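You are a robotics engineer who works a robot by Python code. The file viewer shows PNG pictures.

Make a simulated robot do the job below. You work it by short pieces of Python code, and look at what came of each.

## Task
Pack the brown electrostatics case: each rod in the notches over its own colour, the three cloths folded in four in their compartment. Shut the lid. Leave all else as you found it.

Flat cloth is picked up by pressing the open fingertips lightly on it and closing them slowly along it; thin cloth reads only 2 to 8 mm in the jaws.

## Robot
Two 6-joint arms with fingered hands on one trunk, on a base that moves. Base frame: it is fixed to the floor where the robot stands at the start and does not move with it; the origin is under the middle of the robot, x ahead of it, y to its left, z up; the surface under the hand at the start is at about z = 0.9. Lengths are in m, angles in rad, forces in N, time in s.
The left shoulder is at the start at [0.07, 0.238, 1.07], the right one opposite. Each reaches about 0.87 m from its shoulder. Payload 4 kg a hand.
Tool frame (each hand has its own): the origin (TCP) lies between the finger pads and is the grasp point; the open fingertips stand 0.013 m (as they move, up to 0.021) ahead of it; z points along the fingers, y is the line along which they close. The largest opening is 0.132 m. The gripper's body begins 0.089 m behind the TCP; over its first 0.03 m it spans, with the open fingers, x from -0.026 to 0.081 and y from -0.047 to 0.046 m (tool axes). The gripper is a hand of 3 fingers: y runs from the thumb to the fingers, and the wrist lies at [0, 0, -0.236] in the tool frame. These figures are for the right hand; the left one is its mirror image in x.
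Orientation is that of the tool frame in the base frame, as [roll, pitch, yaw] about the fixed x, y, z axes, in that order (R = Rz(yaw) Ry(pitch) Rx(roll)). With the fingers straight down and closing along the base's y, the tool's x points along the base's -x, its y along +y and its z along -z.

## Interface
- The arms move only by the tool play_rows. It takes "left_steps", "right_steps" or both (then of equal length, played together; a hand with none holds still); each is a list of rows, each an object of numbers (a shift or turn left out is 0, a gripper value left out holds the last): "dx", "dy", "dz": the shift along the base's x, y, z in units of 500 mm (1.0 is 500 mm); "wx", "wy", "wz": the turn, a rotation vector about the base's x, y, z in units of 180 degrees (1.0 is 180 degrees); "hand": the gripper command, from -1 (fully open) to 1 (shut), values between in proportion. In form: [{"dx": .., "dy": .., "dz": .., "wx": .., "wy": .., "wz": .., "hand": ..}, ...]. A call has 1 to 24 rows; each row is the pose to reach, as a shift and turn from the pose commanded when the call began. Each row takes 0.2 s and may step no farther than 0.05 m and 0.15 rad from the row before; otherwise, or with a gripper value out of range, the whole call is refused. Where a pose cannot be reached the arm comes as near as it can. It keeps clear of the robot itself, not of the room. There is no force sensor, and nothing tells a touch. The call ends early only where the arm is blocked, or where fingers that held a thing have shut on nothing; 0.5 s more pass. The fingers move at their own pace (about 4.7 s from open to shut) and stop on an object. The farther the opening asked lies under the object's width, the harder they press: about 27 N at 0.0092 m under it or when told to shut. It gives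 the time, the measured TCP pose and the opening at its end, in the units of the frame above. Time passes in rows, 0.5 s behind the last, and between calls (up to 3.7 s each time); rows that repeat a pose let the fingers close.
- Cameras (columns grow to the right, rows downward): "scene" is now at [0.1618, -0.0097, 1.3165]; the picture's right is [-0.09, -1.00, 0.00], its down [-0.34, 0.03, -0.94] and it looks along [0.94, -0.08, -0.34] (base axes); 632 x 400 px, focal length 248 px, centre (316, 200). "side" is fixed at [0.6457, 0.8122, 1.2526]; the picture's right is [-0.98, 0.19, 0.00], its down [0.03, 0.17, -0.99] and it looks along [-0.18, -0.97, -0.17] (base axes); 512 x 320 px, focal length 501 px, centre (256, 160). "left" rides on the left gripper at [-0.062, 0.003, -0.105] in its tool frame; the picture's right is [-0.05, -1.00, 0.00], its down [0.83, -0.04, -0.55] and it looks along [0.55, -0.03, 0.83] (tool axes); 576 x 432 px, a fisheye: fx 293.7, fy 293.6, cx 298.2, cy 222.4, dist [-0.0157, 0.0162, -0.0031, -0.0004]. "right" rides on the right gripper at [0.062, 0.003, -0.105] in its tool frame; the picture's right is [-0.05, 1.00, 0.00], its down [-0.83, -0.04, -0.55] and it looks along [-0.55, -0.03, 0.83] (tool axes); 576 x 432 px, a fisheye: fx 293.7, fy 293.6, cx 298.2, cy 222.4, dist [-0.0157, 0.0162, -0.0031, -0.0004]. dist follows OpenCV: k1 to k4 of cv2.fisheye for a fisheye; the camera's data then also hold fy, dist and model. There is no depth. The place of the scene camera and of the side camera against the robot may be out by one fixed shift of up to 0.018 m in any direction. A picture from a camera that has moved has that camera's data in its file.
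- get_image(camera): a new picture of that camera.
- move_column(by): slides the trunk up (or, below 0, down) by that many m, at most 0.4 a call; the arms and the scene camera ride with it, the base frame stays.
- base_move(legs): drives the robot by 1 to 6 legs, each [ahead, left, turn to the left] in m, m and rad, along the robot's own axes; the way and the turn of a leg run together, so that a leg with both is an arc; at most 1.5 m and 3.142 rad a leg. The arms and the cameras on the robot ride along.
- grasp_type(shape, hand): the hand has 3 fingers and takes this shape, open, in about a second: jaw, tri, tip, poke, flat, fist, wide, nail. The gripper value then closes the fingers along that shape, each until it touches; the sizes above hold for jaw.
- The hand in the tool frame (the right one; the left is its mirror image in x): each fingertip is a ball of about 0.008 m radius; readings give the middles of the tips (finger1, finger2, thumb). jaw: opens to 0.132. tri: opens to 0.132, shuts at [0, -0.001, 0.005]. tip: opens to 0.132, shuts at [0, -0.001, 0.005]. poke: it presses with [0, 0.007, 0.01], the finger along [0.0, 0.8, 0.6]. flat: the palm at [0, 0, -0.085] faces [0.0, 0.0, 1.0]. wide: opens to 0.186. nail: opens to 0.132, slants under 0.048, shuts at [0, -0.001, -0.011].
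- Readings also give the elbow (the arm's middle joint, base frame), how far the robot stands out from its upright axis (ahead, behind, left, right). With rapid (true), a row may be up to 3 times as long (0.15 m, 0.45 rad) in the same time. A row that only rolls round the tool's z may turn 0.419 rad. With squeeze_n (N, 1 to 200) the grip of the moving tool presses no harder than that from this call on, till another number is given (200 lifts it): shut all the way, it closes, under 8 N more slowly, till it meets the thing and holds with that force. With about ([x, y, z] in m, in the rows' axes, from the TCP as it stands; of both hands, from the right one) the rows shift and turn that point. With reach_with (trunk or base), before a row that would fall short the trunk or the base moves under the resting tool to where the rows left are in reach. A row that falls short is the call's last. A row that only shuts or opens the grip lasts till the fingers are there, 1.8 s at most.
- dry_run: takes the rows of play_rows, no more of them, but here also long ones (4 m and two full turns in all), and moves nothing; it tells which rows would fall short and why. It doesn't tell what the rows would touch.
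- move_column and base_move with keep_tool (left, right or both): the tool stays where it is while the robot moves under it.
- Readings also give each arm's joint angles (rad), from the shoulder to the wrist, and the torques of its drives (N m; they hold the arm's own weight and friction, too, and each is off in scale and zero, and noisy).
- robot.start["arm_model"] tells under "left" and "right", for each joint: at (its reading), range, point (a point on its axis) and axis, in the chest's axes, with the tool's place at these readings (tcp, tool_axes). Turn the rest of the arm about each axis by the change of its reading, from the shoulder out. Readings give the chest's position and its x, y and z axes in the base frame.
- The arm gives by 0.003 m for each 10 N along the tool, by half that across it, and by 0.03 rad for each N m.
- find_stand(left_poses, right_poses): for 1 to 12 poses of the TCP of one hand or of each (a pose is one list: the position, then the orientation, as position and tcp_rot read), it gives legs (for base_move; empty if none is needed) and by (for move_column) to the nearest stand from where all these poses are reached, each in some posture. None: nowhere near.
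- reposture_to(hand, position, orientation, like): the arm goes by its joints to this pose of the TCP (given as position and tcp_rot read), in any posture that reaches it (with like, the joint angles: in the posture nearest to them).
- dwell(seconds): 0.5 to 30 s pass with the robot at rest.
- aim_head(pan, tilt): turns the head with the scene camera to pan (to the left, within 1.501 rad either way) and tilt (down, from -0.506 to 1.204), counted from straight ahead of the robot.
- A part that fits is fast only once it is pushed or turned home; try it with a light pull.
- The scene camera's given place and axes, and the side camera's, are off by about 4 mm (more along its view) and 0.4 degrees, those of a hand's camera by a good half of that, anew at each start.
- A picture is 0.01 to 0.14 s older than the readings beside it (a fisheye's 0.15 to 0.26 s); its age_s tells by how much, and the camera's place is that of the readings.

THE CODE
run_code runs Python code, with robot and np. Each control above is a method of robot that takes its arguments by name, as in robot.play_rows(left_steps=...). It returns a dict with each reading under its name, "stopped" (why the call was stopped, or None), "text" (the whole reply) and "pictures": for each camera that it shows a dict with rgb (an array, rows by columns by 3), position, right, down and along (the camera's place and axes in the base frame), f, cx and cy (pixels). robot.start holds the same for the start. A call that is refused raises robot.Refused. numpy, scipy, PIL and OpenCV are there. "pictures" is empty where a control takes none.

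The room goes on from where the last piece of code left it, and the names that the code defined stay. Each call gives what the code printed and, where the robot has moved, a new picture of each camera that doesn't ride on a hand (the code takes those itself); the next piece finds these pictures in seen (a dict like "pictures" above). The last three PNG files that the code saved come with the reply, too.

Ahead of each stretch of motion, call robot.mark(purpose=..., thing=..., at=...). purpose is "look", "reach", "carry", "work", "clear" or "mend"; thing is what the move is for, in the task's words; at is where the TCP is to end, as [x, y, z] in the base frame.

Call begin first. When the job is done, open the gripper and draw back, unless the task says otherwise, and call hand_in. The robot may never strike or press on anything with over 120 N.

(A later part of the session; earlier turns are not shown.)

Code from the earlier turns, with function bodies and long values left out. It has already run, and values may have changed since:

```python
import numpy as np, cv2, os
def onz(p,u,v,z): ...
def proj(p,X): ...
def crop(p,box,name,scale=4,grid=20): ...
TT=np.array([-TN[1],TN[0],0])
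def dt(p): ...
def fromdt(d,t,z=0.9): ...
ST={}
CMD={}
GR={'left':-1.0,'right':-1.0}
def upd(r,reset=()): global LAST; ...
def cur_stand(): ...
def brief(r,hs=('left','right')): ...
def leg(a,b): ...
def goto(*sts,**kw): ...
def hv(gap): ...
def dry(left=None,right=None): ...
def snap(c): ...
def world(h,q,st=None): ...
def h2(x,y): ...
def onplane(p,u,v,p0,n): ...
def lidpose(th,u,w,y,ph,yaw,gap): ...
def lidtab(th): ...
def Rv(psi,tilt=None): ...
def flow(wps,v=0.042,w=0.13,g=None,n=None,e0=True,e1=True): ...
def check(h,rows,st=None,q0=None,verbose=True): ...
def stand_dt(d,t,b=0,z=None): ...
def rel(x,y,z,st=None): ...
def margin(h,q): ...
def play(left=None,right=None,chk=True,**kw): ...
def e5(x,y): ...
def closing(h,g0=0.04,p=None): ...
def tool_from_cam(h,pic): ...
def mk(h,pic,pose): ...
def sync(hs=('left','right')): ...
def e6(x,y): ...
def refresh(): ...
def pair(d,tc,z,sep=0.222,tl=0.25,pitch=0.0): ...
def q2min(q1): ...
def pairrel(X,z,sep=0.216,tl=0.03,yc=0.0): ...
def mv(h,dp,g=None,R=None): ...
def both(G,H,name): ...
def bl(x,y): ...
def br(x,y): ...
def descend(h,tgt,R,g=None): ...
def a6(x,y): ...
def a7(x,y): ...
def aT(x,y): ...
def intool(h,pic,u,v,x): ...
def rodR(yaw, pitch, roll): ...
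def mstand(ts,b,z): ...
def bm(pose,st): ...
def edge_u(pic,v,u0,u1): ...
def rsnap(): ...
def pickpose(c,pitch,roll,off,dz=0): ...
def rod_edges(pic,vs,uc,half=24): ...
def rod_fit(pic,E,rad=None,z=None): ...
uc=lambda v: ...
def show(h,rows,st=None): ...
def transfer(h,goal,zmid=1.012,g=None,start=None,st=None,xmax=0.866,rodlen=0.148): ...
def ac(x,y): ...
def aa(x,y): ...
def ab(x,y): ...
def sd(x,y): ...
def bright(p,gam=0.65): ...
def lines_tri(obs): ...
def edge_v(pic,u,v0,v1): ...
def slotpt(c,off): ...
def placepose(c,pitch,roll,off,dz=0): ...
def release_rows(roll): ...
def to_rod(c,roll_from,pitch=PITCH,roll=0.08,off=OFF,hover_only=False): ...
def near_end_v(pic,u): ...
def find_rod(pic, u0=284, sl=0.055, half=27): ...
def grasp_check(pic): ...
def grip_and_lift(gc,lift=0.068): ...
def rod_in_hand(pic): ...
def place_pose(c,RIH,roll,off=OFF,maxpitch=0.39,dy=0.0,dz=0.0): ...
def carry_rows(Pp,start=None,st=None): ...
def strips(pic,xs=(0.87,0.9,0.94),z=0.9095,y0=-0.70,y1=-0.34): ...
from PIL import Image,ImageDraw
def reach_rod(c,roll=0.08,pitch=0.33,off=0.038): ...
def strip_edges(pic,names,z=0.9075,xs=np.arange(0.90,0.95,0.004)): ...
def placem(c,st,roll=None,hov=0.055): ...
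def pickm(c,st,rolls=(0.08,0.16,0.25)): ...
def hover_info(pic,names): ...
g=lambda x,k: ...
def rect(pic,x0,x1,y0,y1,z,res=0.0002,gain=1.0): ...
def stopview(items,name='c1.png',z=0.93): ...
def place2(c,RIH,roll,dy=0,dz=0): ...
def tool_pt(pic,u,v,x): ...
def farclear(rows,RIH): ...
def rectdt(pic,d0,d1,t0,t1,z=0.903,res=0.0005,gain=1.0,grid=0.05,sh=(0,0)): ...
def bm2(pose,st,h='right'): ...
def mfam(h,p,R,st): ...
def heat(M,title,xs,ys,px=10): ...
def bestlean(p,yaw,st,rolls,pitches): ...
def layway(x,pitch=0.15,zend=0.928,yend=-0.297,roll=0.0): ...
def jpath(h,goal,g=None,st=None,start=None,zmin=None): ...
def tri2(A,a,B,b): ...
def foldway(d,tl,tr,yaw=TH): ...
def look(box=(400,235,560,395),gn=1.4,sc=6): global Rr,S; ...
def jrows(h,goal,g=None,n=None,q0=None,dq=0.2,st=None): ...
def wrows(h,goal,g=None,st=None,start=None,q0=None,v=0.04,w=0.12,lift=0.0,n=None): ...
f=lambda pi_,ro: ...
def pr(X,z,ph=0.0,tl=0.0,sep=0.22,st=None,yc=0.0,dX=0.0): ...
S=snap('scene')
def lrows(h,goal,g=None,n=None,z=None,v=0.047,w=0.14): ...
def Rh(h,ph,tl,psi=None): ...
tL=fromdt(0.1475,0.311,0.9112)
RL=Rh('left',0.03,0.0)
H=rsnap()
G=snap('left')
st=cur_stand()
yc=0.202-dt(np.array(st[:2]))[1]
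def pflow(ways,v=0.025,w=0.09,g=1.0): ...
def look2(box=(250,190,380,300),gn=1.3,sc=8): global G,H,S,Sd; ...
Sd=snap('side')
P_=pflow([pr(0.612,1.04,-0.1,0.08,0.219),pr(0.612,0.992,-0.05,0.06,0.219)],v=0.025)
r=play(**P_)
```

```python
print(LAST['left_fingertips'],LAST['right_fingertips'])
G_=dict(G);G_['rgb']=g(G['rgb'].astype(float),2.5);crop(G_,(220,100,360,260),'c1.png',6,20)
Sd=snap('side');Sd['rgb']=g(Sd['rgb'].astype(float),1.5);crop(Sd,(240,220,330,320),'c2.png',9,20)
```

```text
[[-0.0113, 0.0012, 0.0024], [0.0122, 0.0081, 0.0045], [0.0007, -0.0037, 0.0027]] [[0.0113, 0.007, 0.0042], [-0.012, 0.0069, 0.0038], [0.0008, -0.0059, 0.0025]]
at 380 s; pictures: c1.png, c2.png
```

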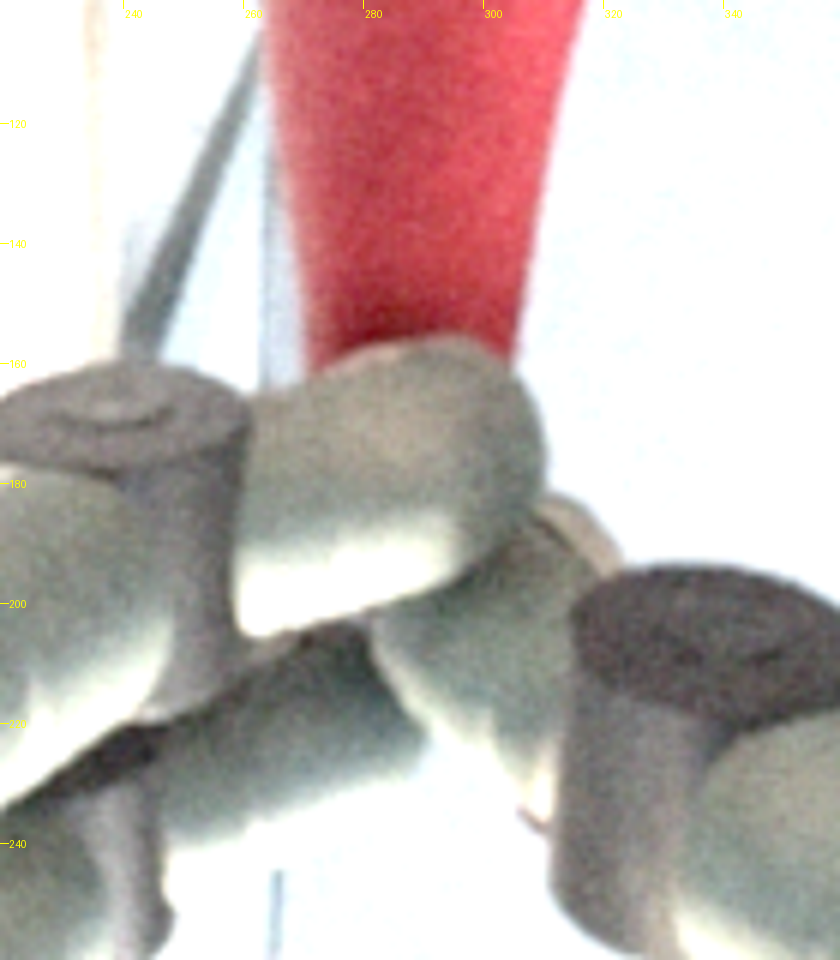

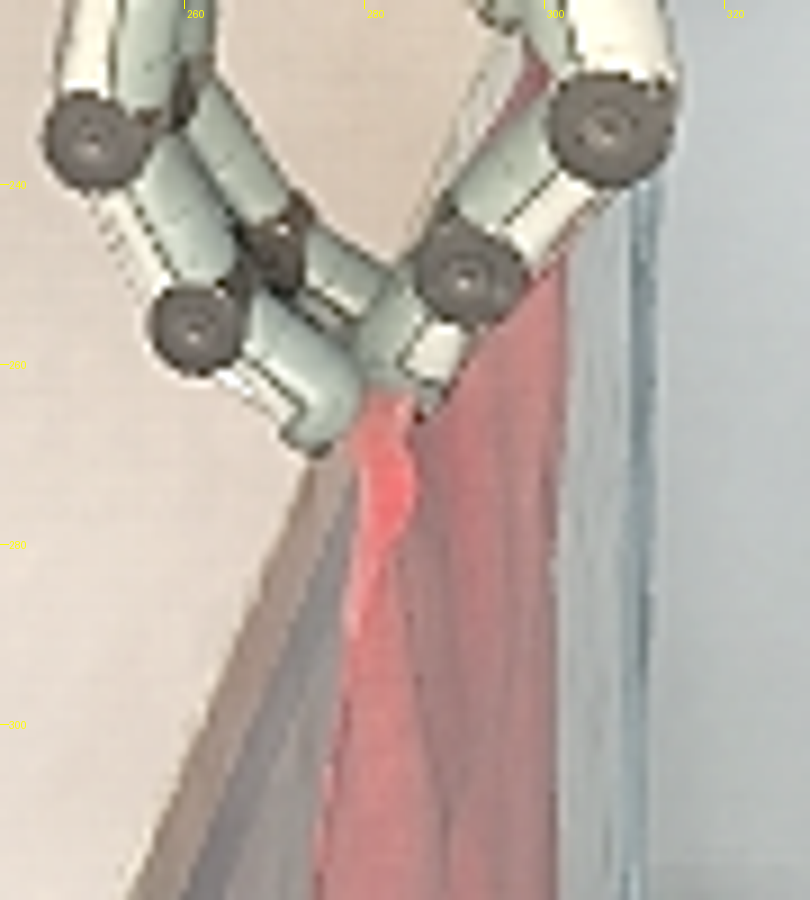

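```python
r=play(left=[mv('left',-0.003*TT+[0,0,-0.004],1.0)],right=[mv('right',[0,0,-0.004],1.0)],chk=False)
r=goto(stand_dt(-0.385,0.203,0));sync();brief(r)
look2(box=(250,190,380,300));Sd=snap('side');crop(Sd,(70,190,290,320),'c2.png',5,20)
```

```text
left sync shift [0.0009, 0.0015, 0.0003] 0.002
right sync shift [-0.0015, 0.0001, 0.0003] 0.0024
t 383.4 stopped: None stand [0.114, 0.174, -0.383, 1.456]
  left [0.7179, 0.043, 0.9873] dt [0.2239, 0.3123] err [0.0, 0.0, 0.0] rot 0.0 gap 0.0005 q [0.78, -0.21, 0.79, -0.08, -1.61, 0.15] tq [14.8, -3.1, 5.8, -0.1, -0.1, -0.1]
  right [0.6365, -0.1543, 0.9887] dt [0.2212, 0.0966] err [0.0, 0.0, 0.0] rot 0.0 gap 0.0044 q [0.75, -0.21, 0.84, -0.09, -1.63, 0.13] tq [11.4, -2.8, 7.0, -0.0, -0.2, -0.1]
at 384 s; pictures: scene, side, r.png, c1.png, c2.png
```

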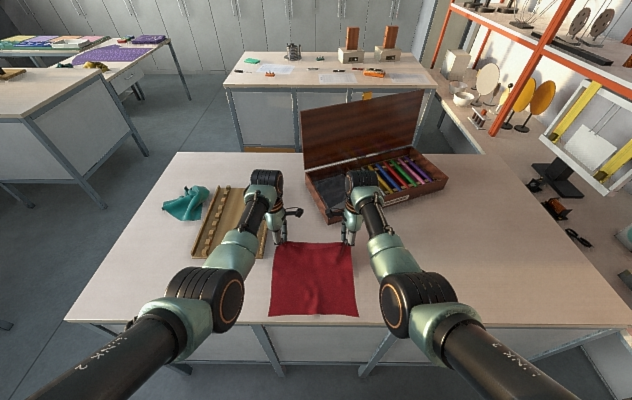

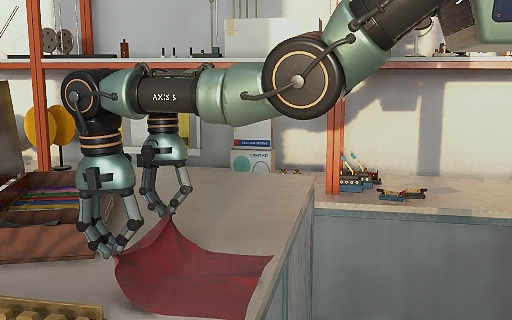

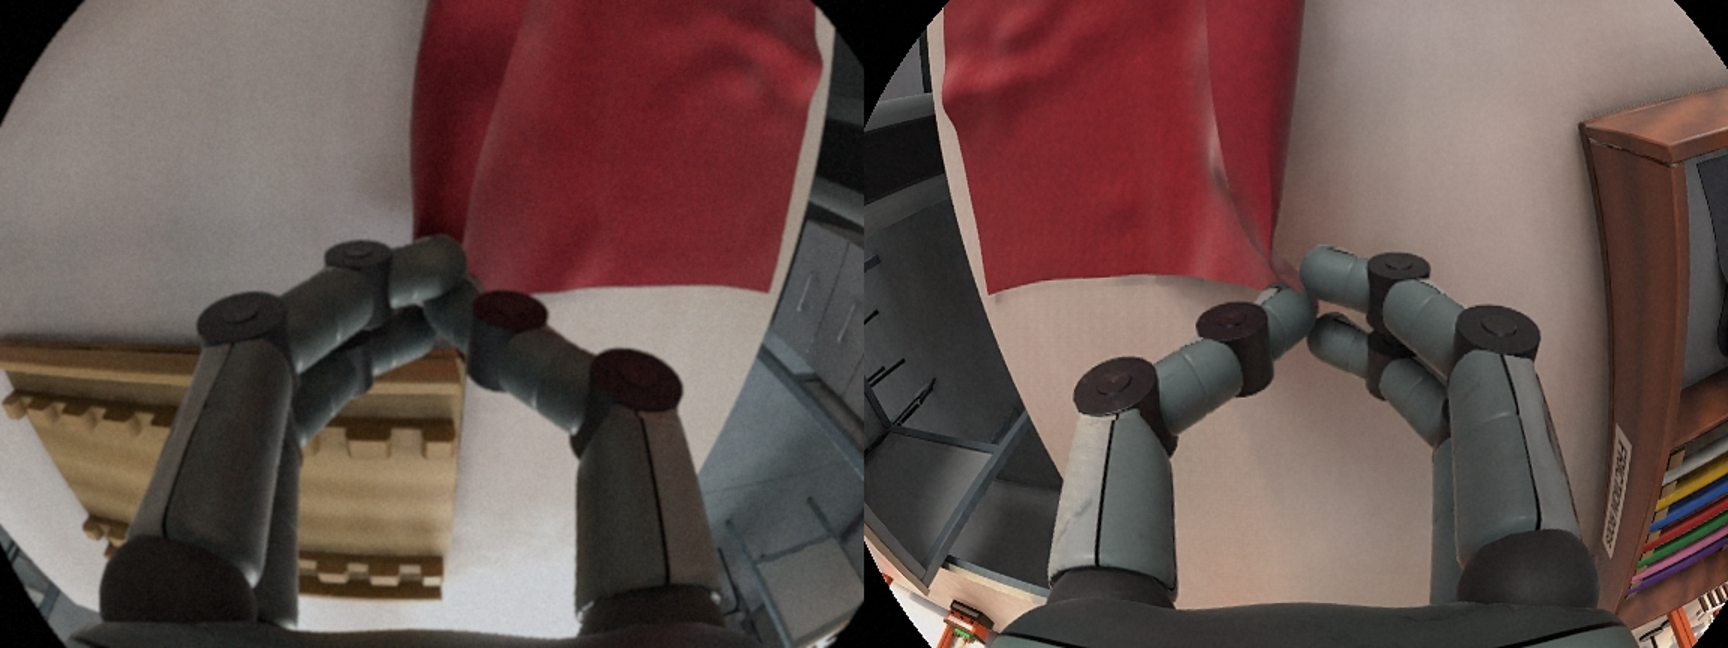

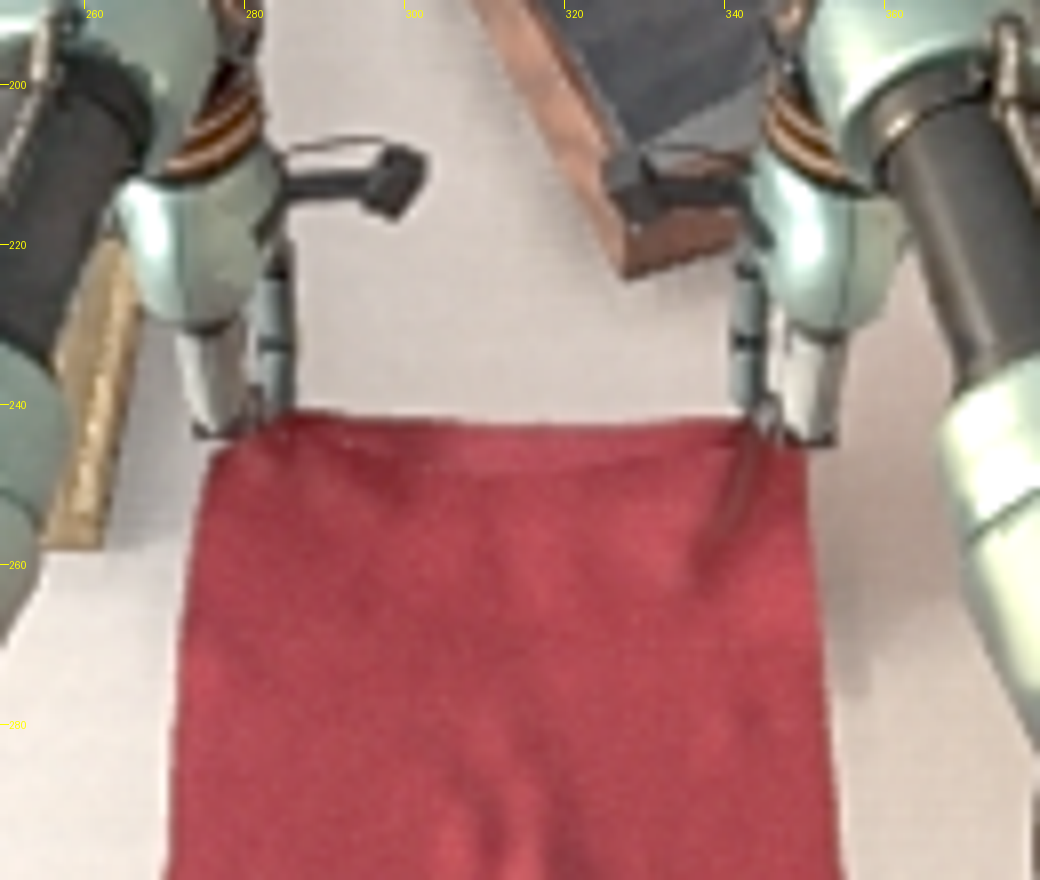

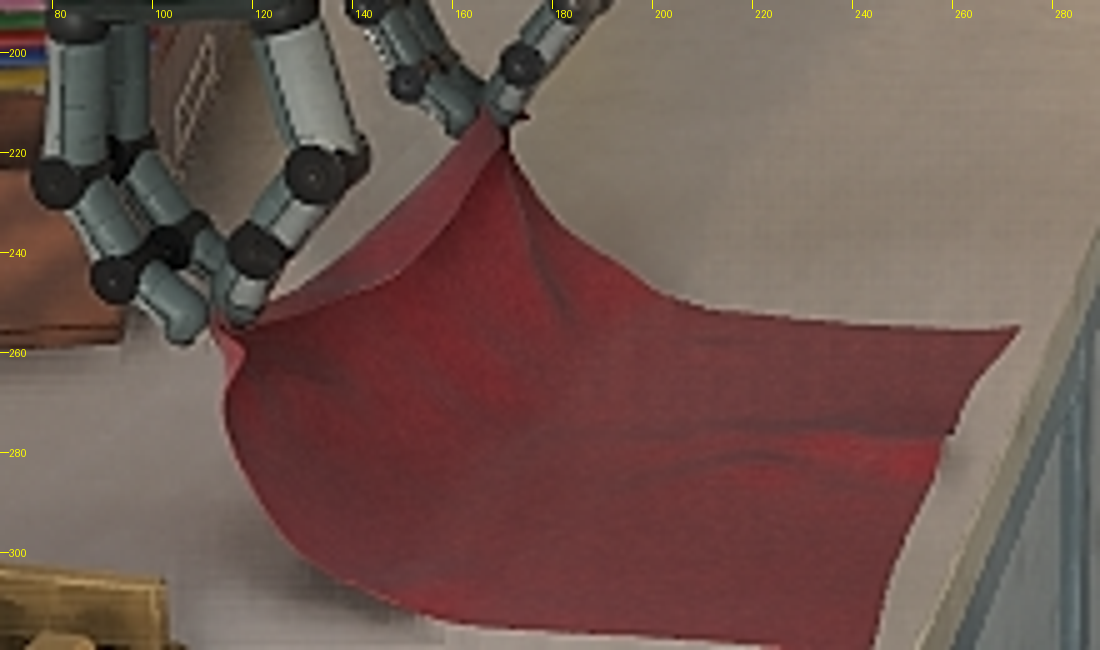

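```python
yc=dt((CMD['left'][0]+CMD['right'][0])/2)[1]-dt(np.array(cur_stand()[:2]))[1];sep=np.linalg.norm(CMD['left'][0]-CMD['right'][0]);print(yc,sep)
P_=pflow([pr(0.645,0.992,0.08,0.05,0.215,yc=yc)],v=0.014)
r=play(**P_);brief(r)
H=rsnap();G=snap('left');S=snap('scene')
Image.fromarray(np.hstack([np.array(rectdt(p,-0.02,0.2,0.04,0.37,res=0.0005,gain=1.3,grid=0.02)) for p in(G,H)])).save('c1.png')
rectdt(S,-0.02,0.2,0.04,0.37,res=0.0005,gain=1.3,grid=0.02).save('c2.png')
```

```text
0.0006270768063147414 0.21563537715500591
left 5 rows, margin 0.07 (0, [0.77, -0.21, 0.79, -0.08, -1.59, 0.15]) max step 0.04 end [0.8, -0.21, 0.75, -0.11, -1.48, 0.15]
right 5 rows, margin 0.07 (0, [0.75, -0.21, 0.83, -0.09, -1.61, 0.14]) max step 0.04 end [0.8, -0.21, 0.75, -0.11, -1.48, 0.15]
t 385.2 stopped: None stand [0.113, 0.174, -0.383, 1.456]
  left [0.7508, 0.0322, 0.9926] dt [0.2582, 0.3129] err [-0.0018, -0.0008, 0.0006] rot 0.005 gap 0.0005 q [0.8, -0.21, 0.76, -0.12, -1.48, 0.15] tq [15.3, -3.4, 5.9, -0.1, 0.1, -0.1]
  right [0.673, -0.1662, 0.9918] dt [0.261, 0.0998] err [0.0007, 0.0002, -0.0002] rot 0.004 gap 0.0044 q [0.81, -0.21, 0.75, -0.11, -1.47, 0.15] tq [12.1, -2.7, 7.2, 0.2, 0.1, -0.0]
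at 385 s; pictures: scene, side, c1.png, c2.png
```

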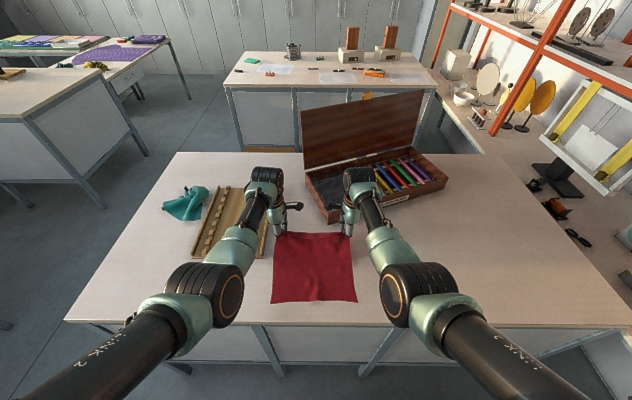

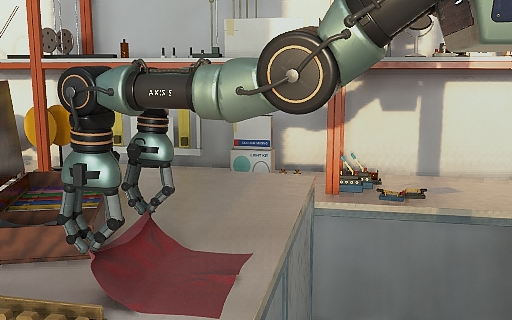

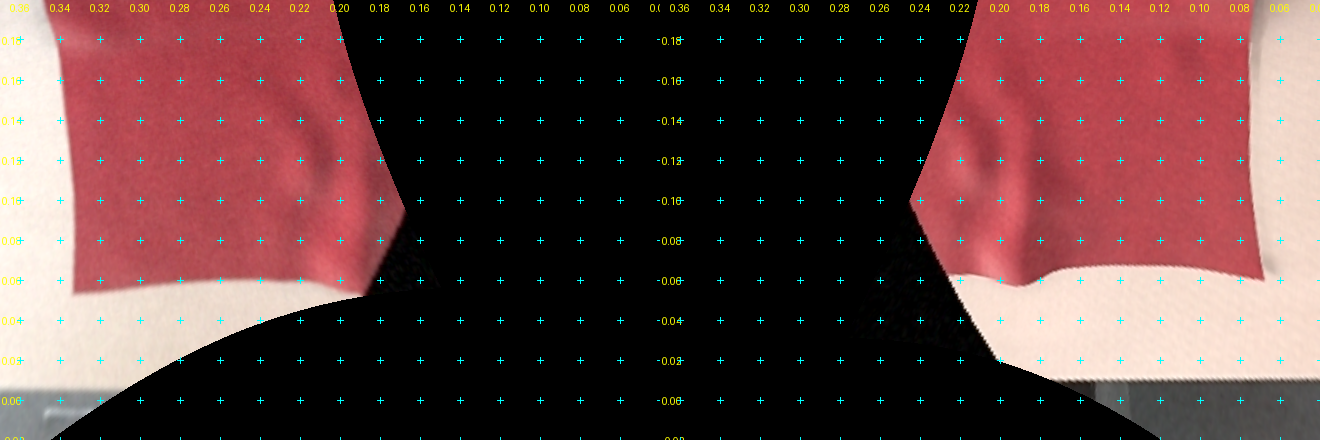

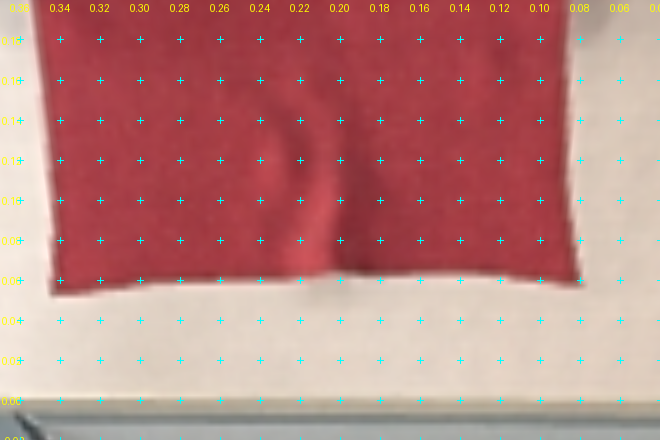

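```python
robot.mark(purpose='work',thing='red cloth',at=[float(x) for x in fromdt(0.082,0.096,0.926)])
r=goto(stand_dt(-0.512,0.203,0));sync();brief(r)
def prd(d,z,ph,tl,tc,sep,dd=0.0):
    return [(fromdt(d+s*dd,tc+s*sep/2,z),Rh(h,ph,tl)) for s,h in((1,'left'),(-1,'right'))]
P_=pflow([prd(0.11,0.972,0.05,0.07,0.203,0.215),prd(0.088,0.948,0.02,0.08,0.203,0.215)],v=0.014)
r=play(**P_);brief(r)
look2(box=(250,200,380,300));Sd=snap('side');crop(Sd,(110,200,290,320),'c2.png',6,20)
```

```text
left sync shift [0.0033, 0.0007, -0.0011] 0.0017
right sync shift [0.0037, -0.0022, -0.002] 0.0046
t 387.2 stopped: None stand [-0.008, 0.223, -0.381, 1.456]
  left [0.6315, 0.0812, 0.9932] dt [0.1321, 0.3152] err [0.0, 0.0, 0.0] rot 0.0 gap 0.0005 q [0.8, -0.21, 0.76, -0.11, -1.48, 0.15] tq [15.8, -2.4, 6.0, 0.1, 0.2, 0.0]
  right [0.554, -0.1166, 0.9931] dt [0.1363, 0.1003] err [0.0, 0.0, 0.0] rot 0.0 gap 0.0044 q [0.81, -0.21, 0.75, -0.11, -1.47, 0.15] tq [12.5, -2.0, 7.0, 0.2, 0.1, 0.0]
left 6 rows, margin 0.05 (5, [0.68, -0.21, 0.81, -0.08, -1.48, 0.14]) max step 0.03 end [0.68, -0.21, 0.81, -0.08, -1.48, 0.14]
right 6 rows, margin 0.06 (5, [0.67, -0.2, 0.84, -0.08, -1.49, 0.13]) max step 0.05 end [0.67, -0.2, 0.84, -0.08, -1.49, 0.13]
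t 389.3 stopped: None stand [-0.005, 0.222, -0.381, 1.456]
  left [0.5908, 0.0925, 0.9478] dt [0.0873, 0.3084] err [-0.0014, -0.0016, -0.0002] rot 0.006 gap 0.0005 q [0.67, -0.21, 0.85, -0.1, -1.49, 0.13] tq [13.7, -3.5, 6.0, 0.0, -0.0, -0.1]
  right [0.5083, -0.1034, 0.9483] dt [0.0848, 0.0959] err [-0.0028, 0.0016, 0.0003] rot 0.003 gap 0.0044 q [0.64, -0.2, 0.9, -0.09, -1.52, 0.12] tq [10.9, -2.3, 7.3, 0.2, -0.1, -0.0]
at 389 s; pictures: scene, side, r.png, c1.png, c2.png
```

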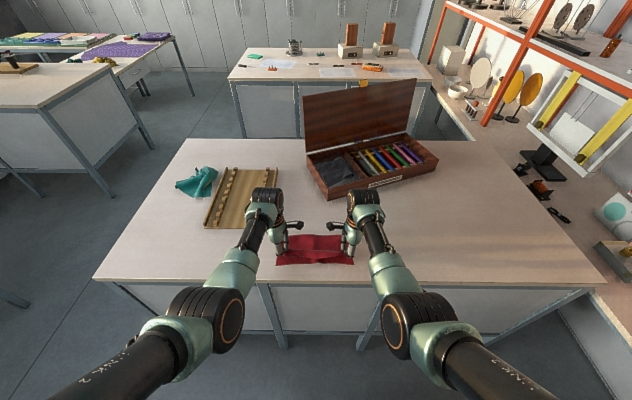

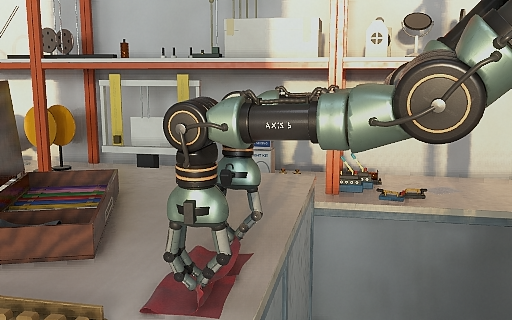

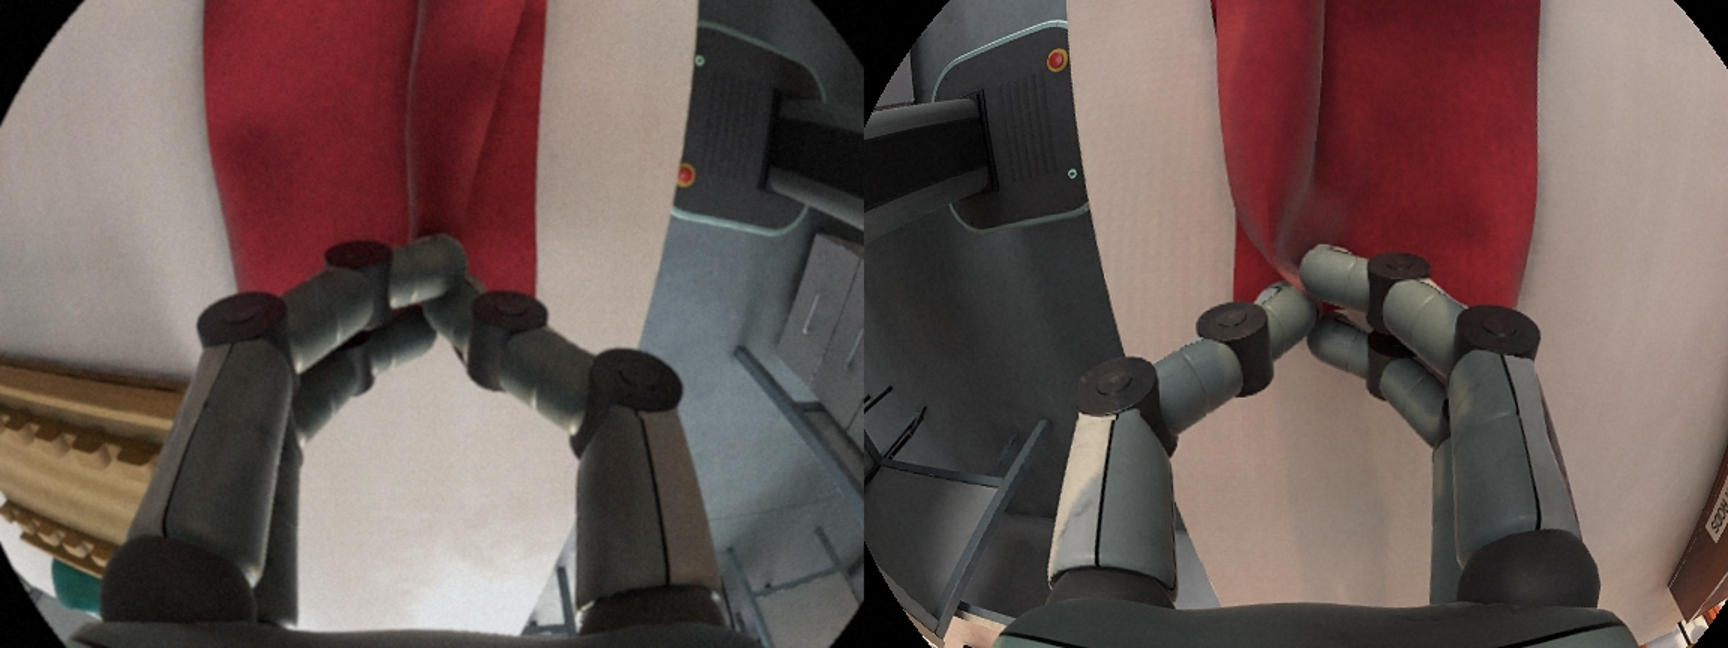

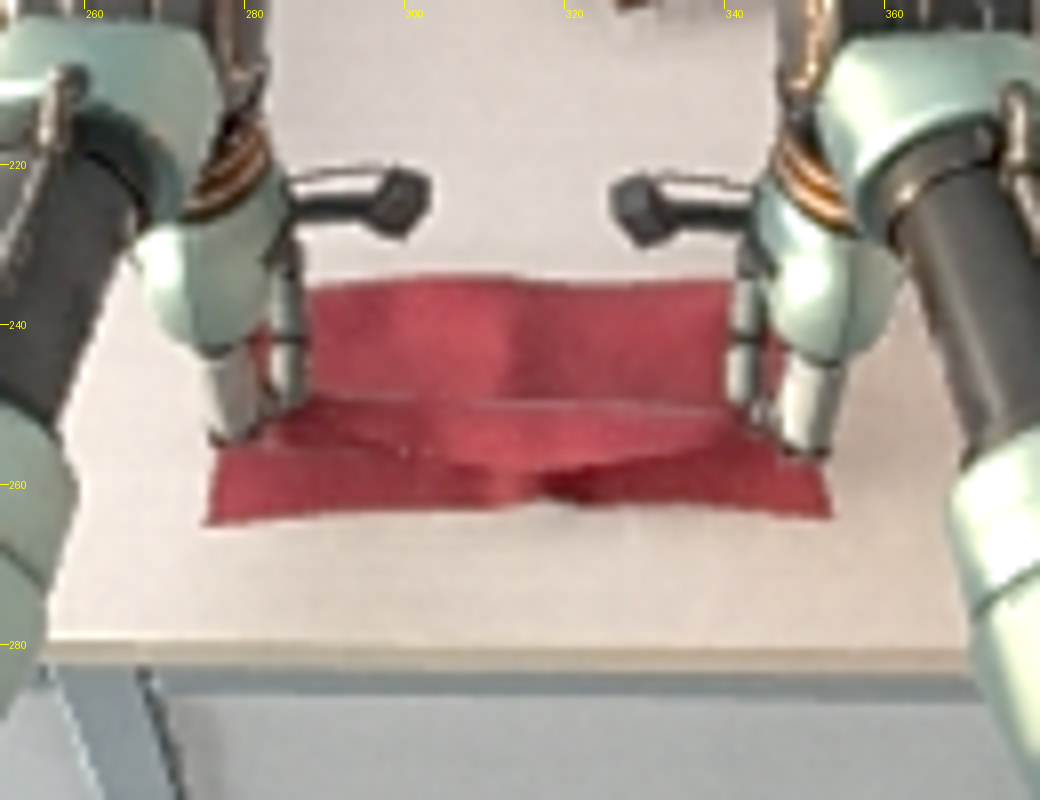

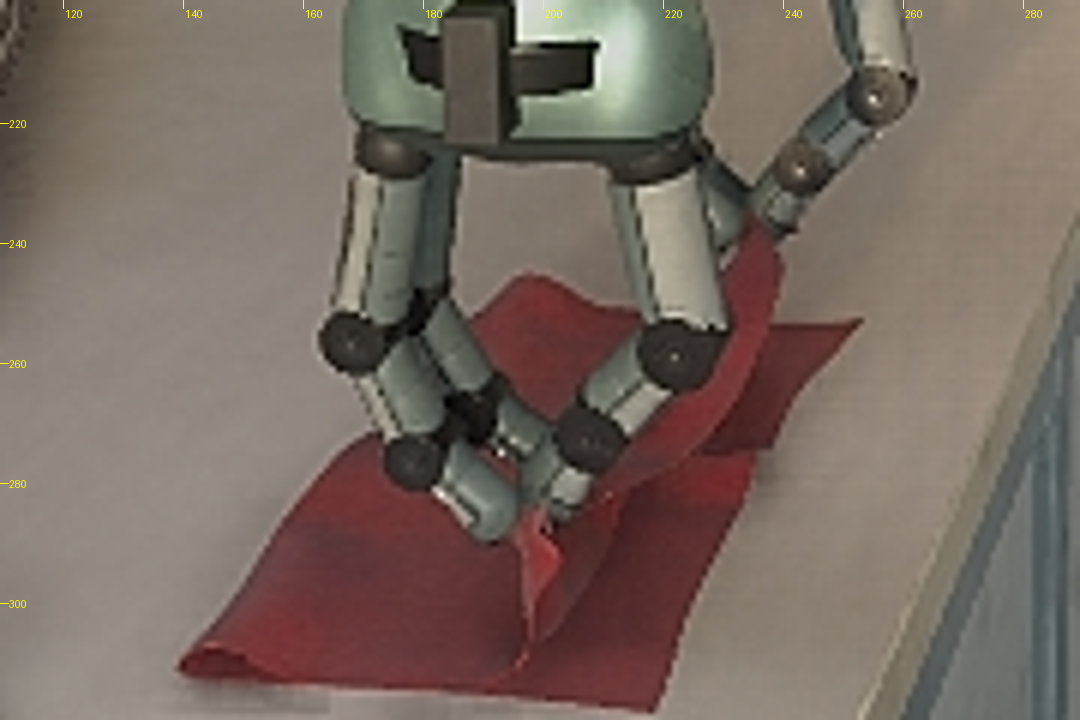

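```python
import inspect
look2(box=(230,230,420,390),gn=1.3,sc=6)
Sd=snap('side');S_=dict(Sd);S_['rgb']=g(Sd['rgb'].astype(float),1.3);crop(S_,(230,170,430,300),'c2.png',6,20)
print([ (h,dt(ST[h][0]),ST[h][0][2],ST[h][2:] ) for h in ('left','right')])
print(CMD, GR, cur_stand())
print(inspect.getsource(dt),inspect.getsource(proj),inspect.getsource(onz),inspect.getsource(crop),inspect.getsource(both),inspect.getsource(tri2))
```

```text
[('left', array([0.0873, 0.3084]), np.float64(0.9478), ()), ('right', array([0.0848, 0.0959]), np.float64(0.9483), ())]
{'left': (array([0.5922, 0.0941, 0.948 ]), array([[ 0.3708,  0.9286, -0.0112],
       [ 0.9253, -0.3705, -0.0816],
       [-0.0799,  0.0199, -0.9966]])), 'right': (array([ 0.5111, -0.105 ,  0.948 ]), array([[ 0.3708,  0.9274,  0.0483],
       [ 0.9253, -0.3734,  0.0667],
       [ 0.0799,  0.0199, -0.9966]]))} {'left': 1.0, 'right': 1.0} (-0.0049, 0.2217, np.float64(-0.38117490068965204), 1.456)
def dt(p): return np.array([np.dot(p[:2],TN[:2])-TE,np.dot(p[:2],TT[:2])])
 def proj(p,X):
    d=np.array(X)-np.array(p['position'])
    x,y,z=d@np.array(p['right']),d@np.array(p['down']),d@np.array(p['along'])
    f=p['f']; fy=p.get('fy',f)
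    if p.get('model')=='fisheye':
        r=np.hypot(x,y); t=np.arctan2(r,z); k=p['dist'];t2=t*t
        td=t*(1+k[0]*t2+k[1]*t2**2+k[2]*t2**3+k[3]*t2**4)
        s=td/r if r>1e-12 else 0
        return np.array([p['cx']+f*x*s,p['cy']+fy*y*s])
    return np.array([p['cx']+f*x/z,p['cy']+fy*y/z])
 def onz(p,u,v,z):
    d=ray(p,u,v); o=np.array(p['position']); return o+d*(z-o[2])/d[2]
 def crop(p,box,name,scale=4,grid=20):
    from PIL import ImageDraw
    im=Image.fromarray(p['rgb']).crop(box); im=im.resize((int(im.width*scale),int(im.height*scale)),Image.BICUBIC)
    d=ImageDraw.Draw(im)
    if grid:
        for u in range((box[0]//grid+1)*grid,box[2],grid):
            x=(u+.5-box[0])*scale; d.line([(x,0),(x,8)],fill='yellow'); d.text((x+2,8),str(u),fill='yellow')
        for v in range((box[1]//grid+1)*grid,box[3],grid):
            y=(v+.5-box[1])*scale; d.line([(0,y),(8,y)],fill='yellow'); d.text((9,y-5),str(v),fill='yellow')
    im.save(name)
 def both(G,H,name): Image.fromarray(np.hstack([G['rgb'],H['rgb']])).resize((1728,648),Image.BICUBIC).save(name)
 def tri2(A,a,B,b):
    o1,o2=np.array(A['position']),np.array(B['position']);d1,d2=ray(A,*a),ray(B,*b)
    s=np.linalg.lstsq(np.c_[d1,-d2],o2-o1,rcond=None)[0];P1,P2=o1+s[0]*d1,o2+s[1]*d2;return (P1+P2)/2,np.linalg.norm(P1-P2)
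at 389 s; pictures: r.png, c1.png, c2.png
```

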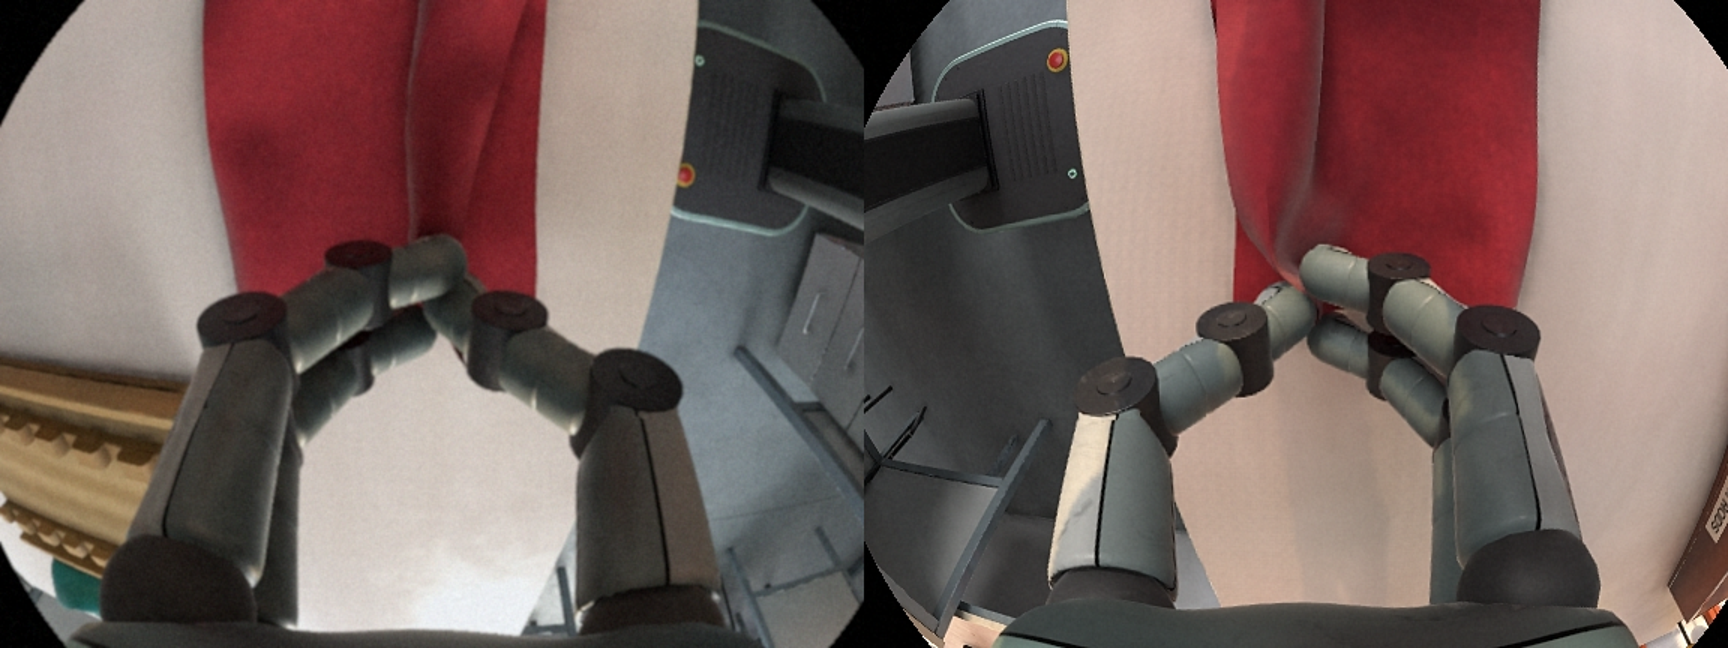

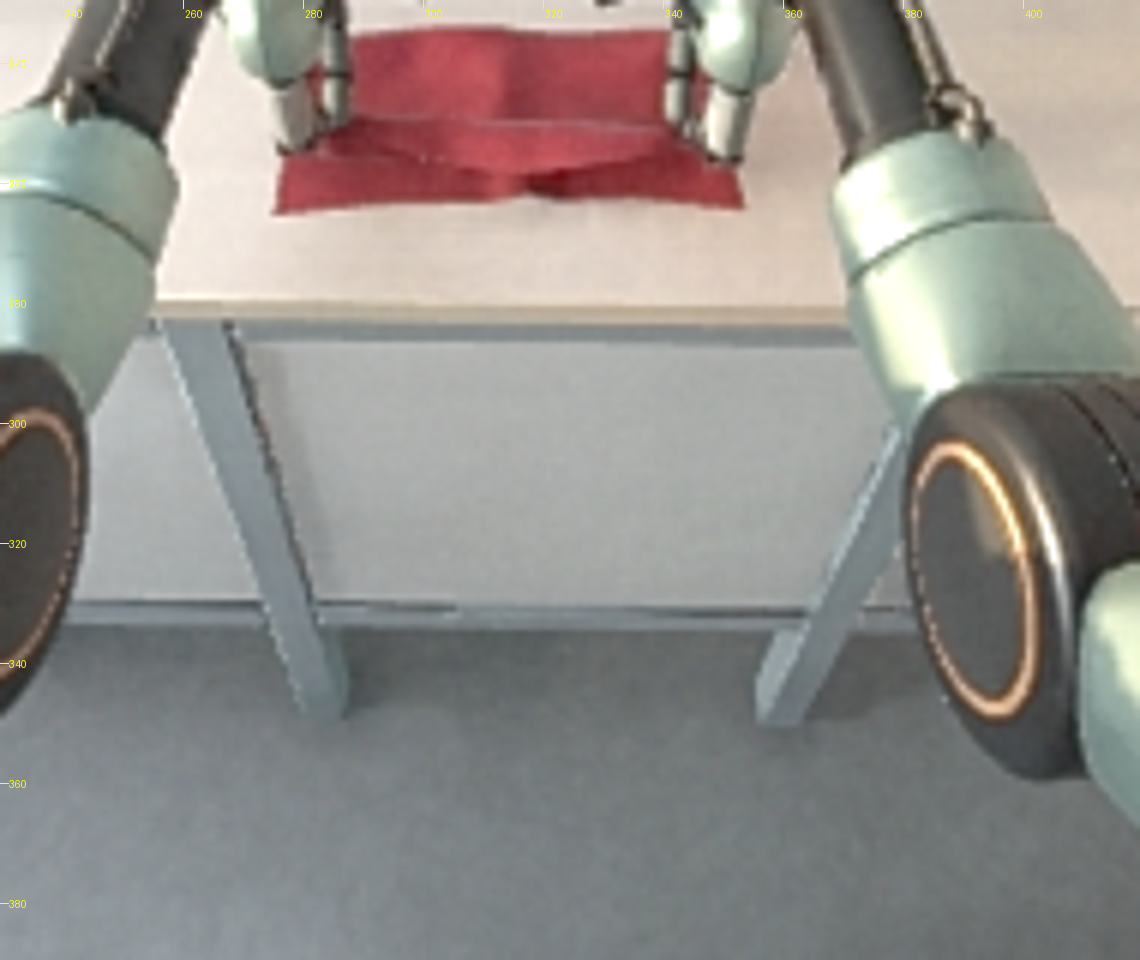

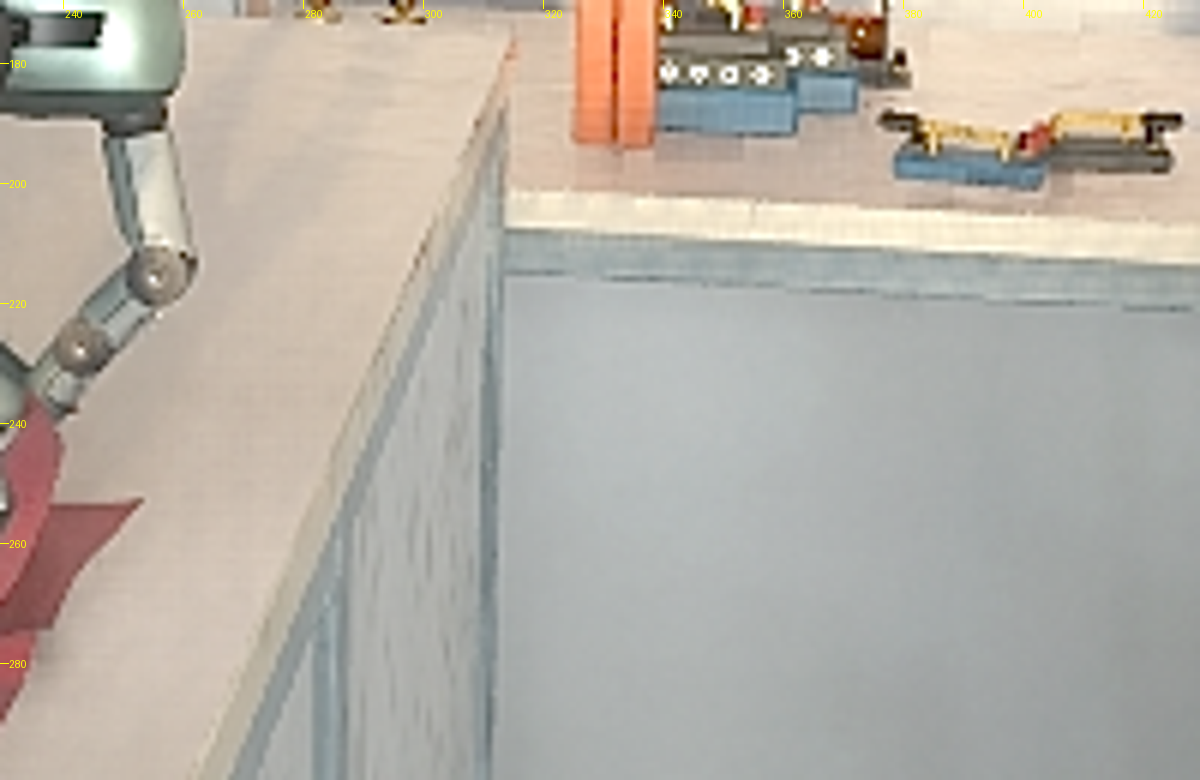

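```python
S_=dict(Sd);S_['rgb']=g(Sd['rgb'].astype(float),1.3);crop(S_,(130,200,280,320),'c2.png',8,20)
I1=rectdt(G,0.0,0.26,0.02,0.38,z=0.905,gain=1.4);I2=rectdt(H,0.0,0.26,0.02,0.38,z=0.905,gain=1.4);I3=rectdt(S,0.0,0.26,0.02,0.38,z=0.905,gain=1.2)
W=Image.new('RGB',(I1.width*2,I1.height*2));W.paste(I1,(0,0));W.paste(I2,(I1.width,0));W.paste(I3,(0,I1.height));W.save('c1.png')
```

```text
at 389 s; pictures: c2.png, c1.png
```

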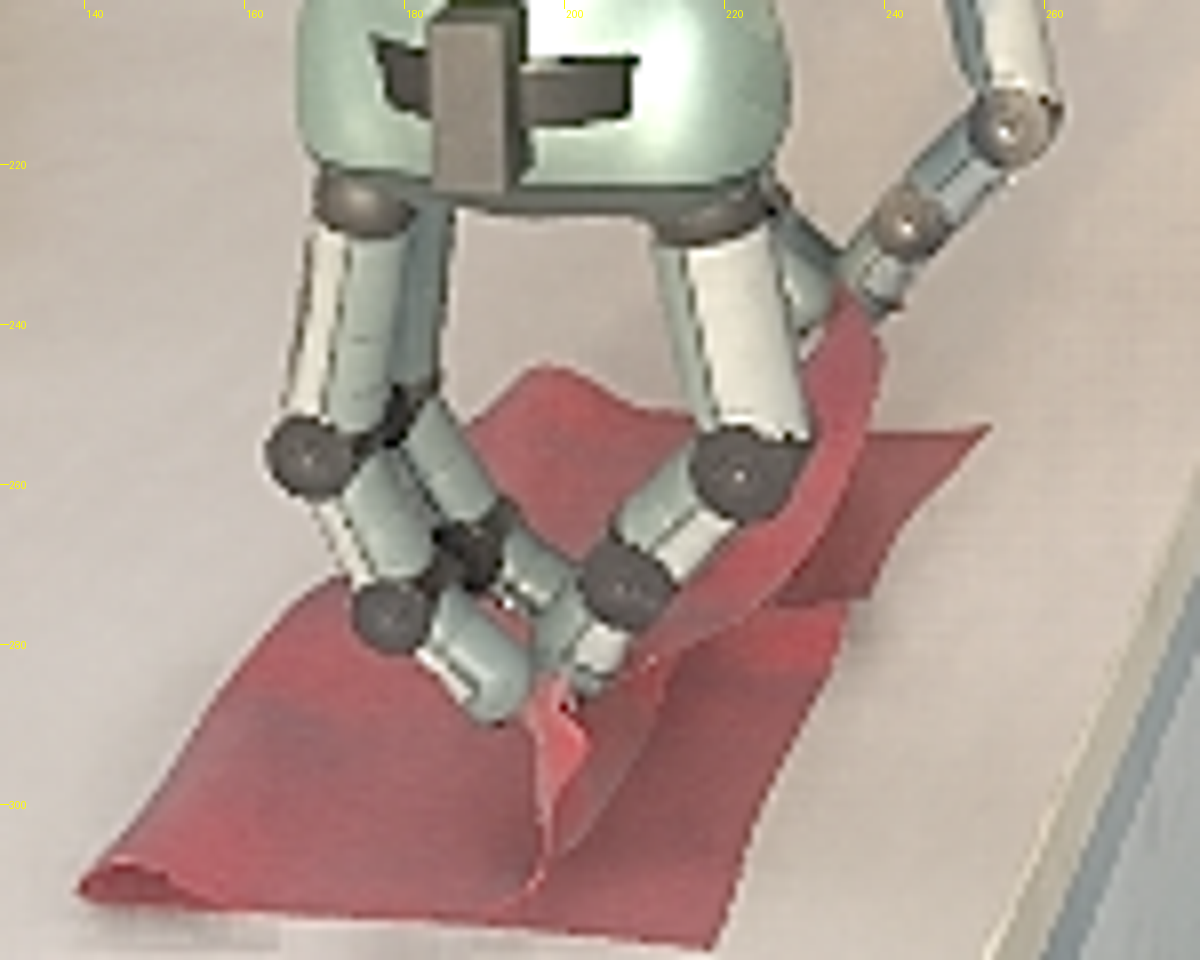

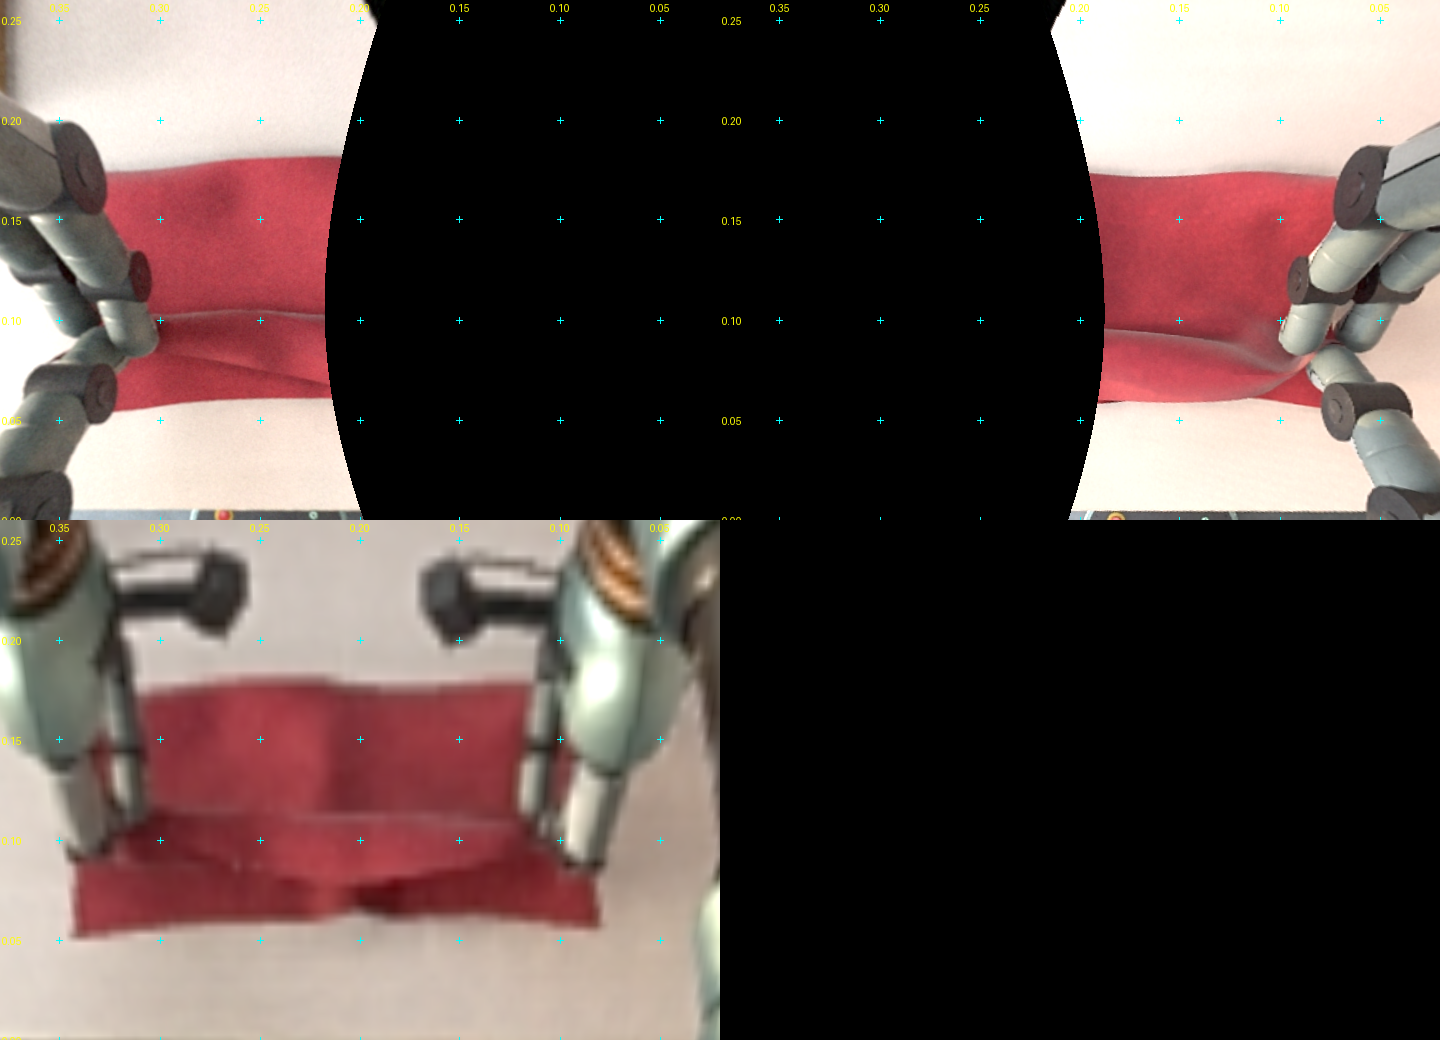

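```python
ways=[prd(0.072,0.946,0.02,0.08,0.202,0.215),prd(0.062,0.940,0.02,0.08,0.202,0.216),prd(0.064,0.931,0.02,0.08,0.202,0.217),prd(0.069,0.924,0.02,0.08,0.202,0.218)]
P=pflow(ways,v=0.010)
print(len(P['left']),dry(**P))
```

```text
6 every row is in reach
left fingertips at the last pose, as now bent (base frame): [[0.569, 0.089, 0.923], [0.584, 0.108, 0.919], [0.569, 0.102, 0.922]]
right fingertips at the last pose, as now bent (base frame): [[0.502, -0.09, 0.922], [0.493, -0.112, 0.92], [0.485, -0.096, 0.923]]
at 389 s; pictures: scene, side
```

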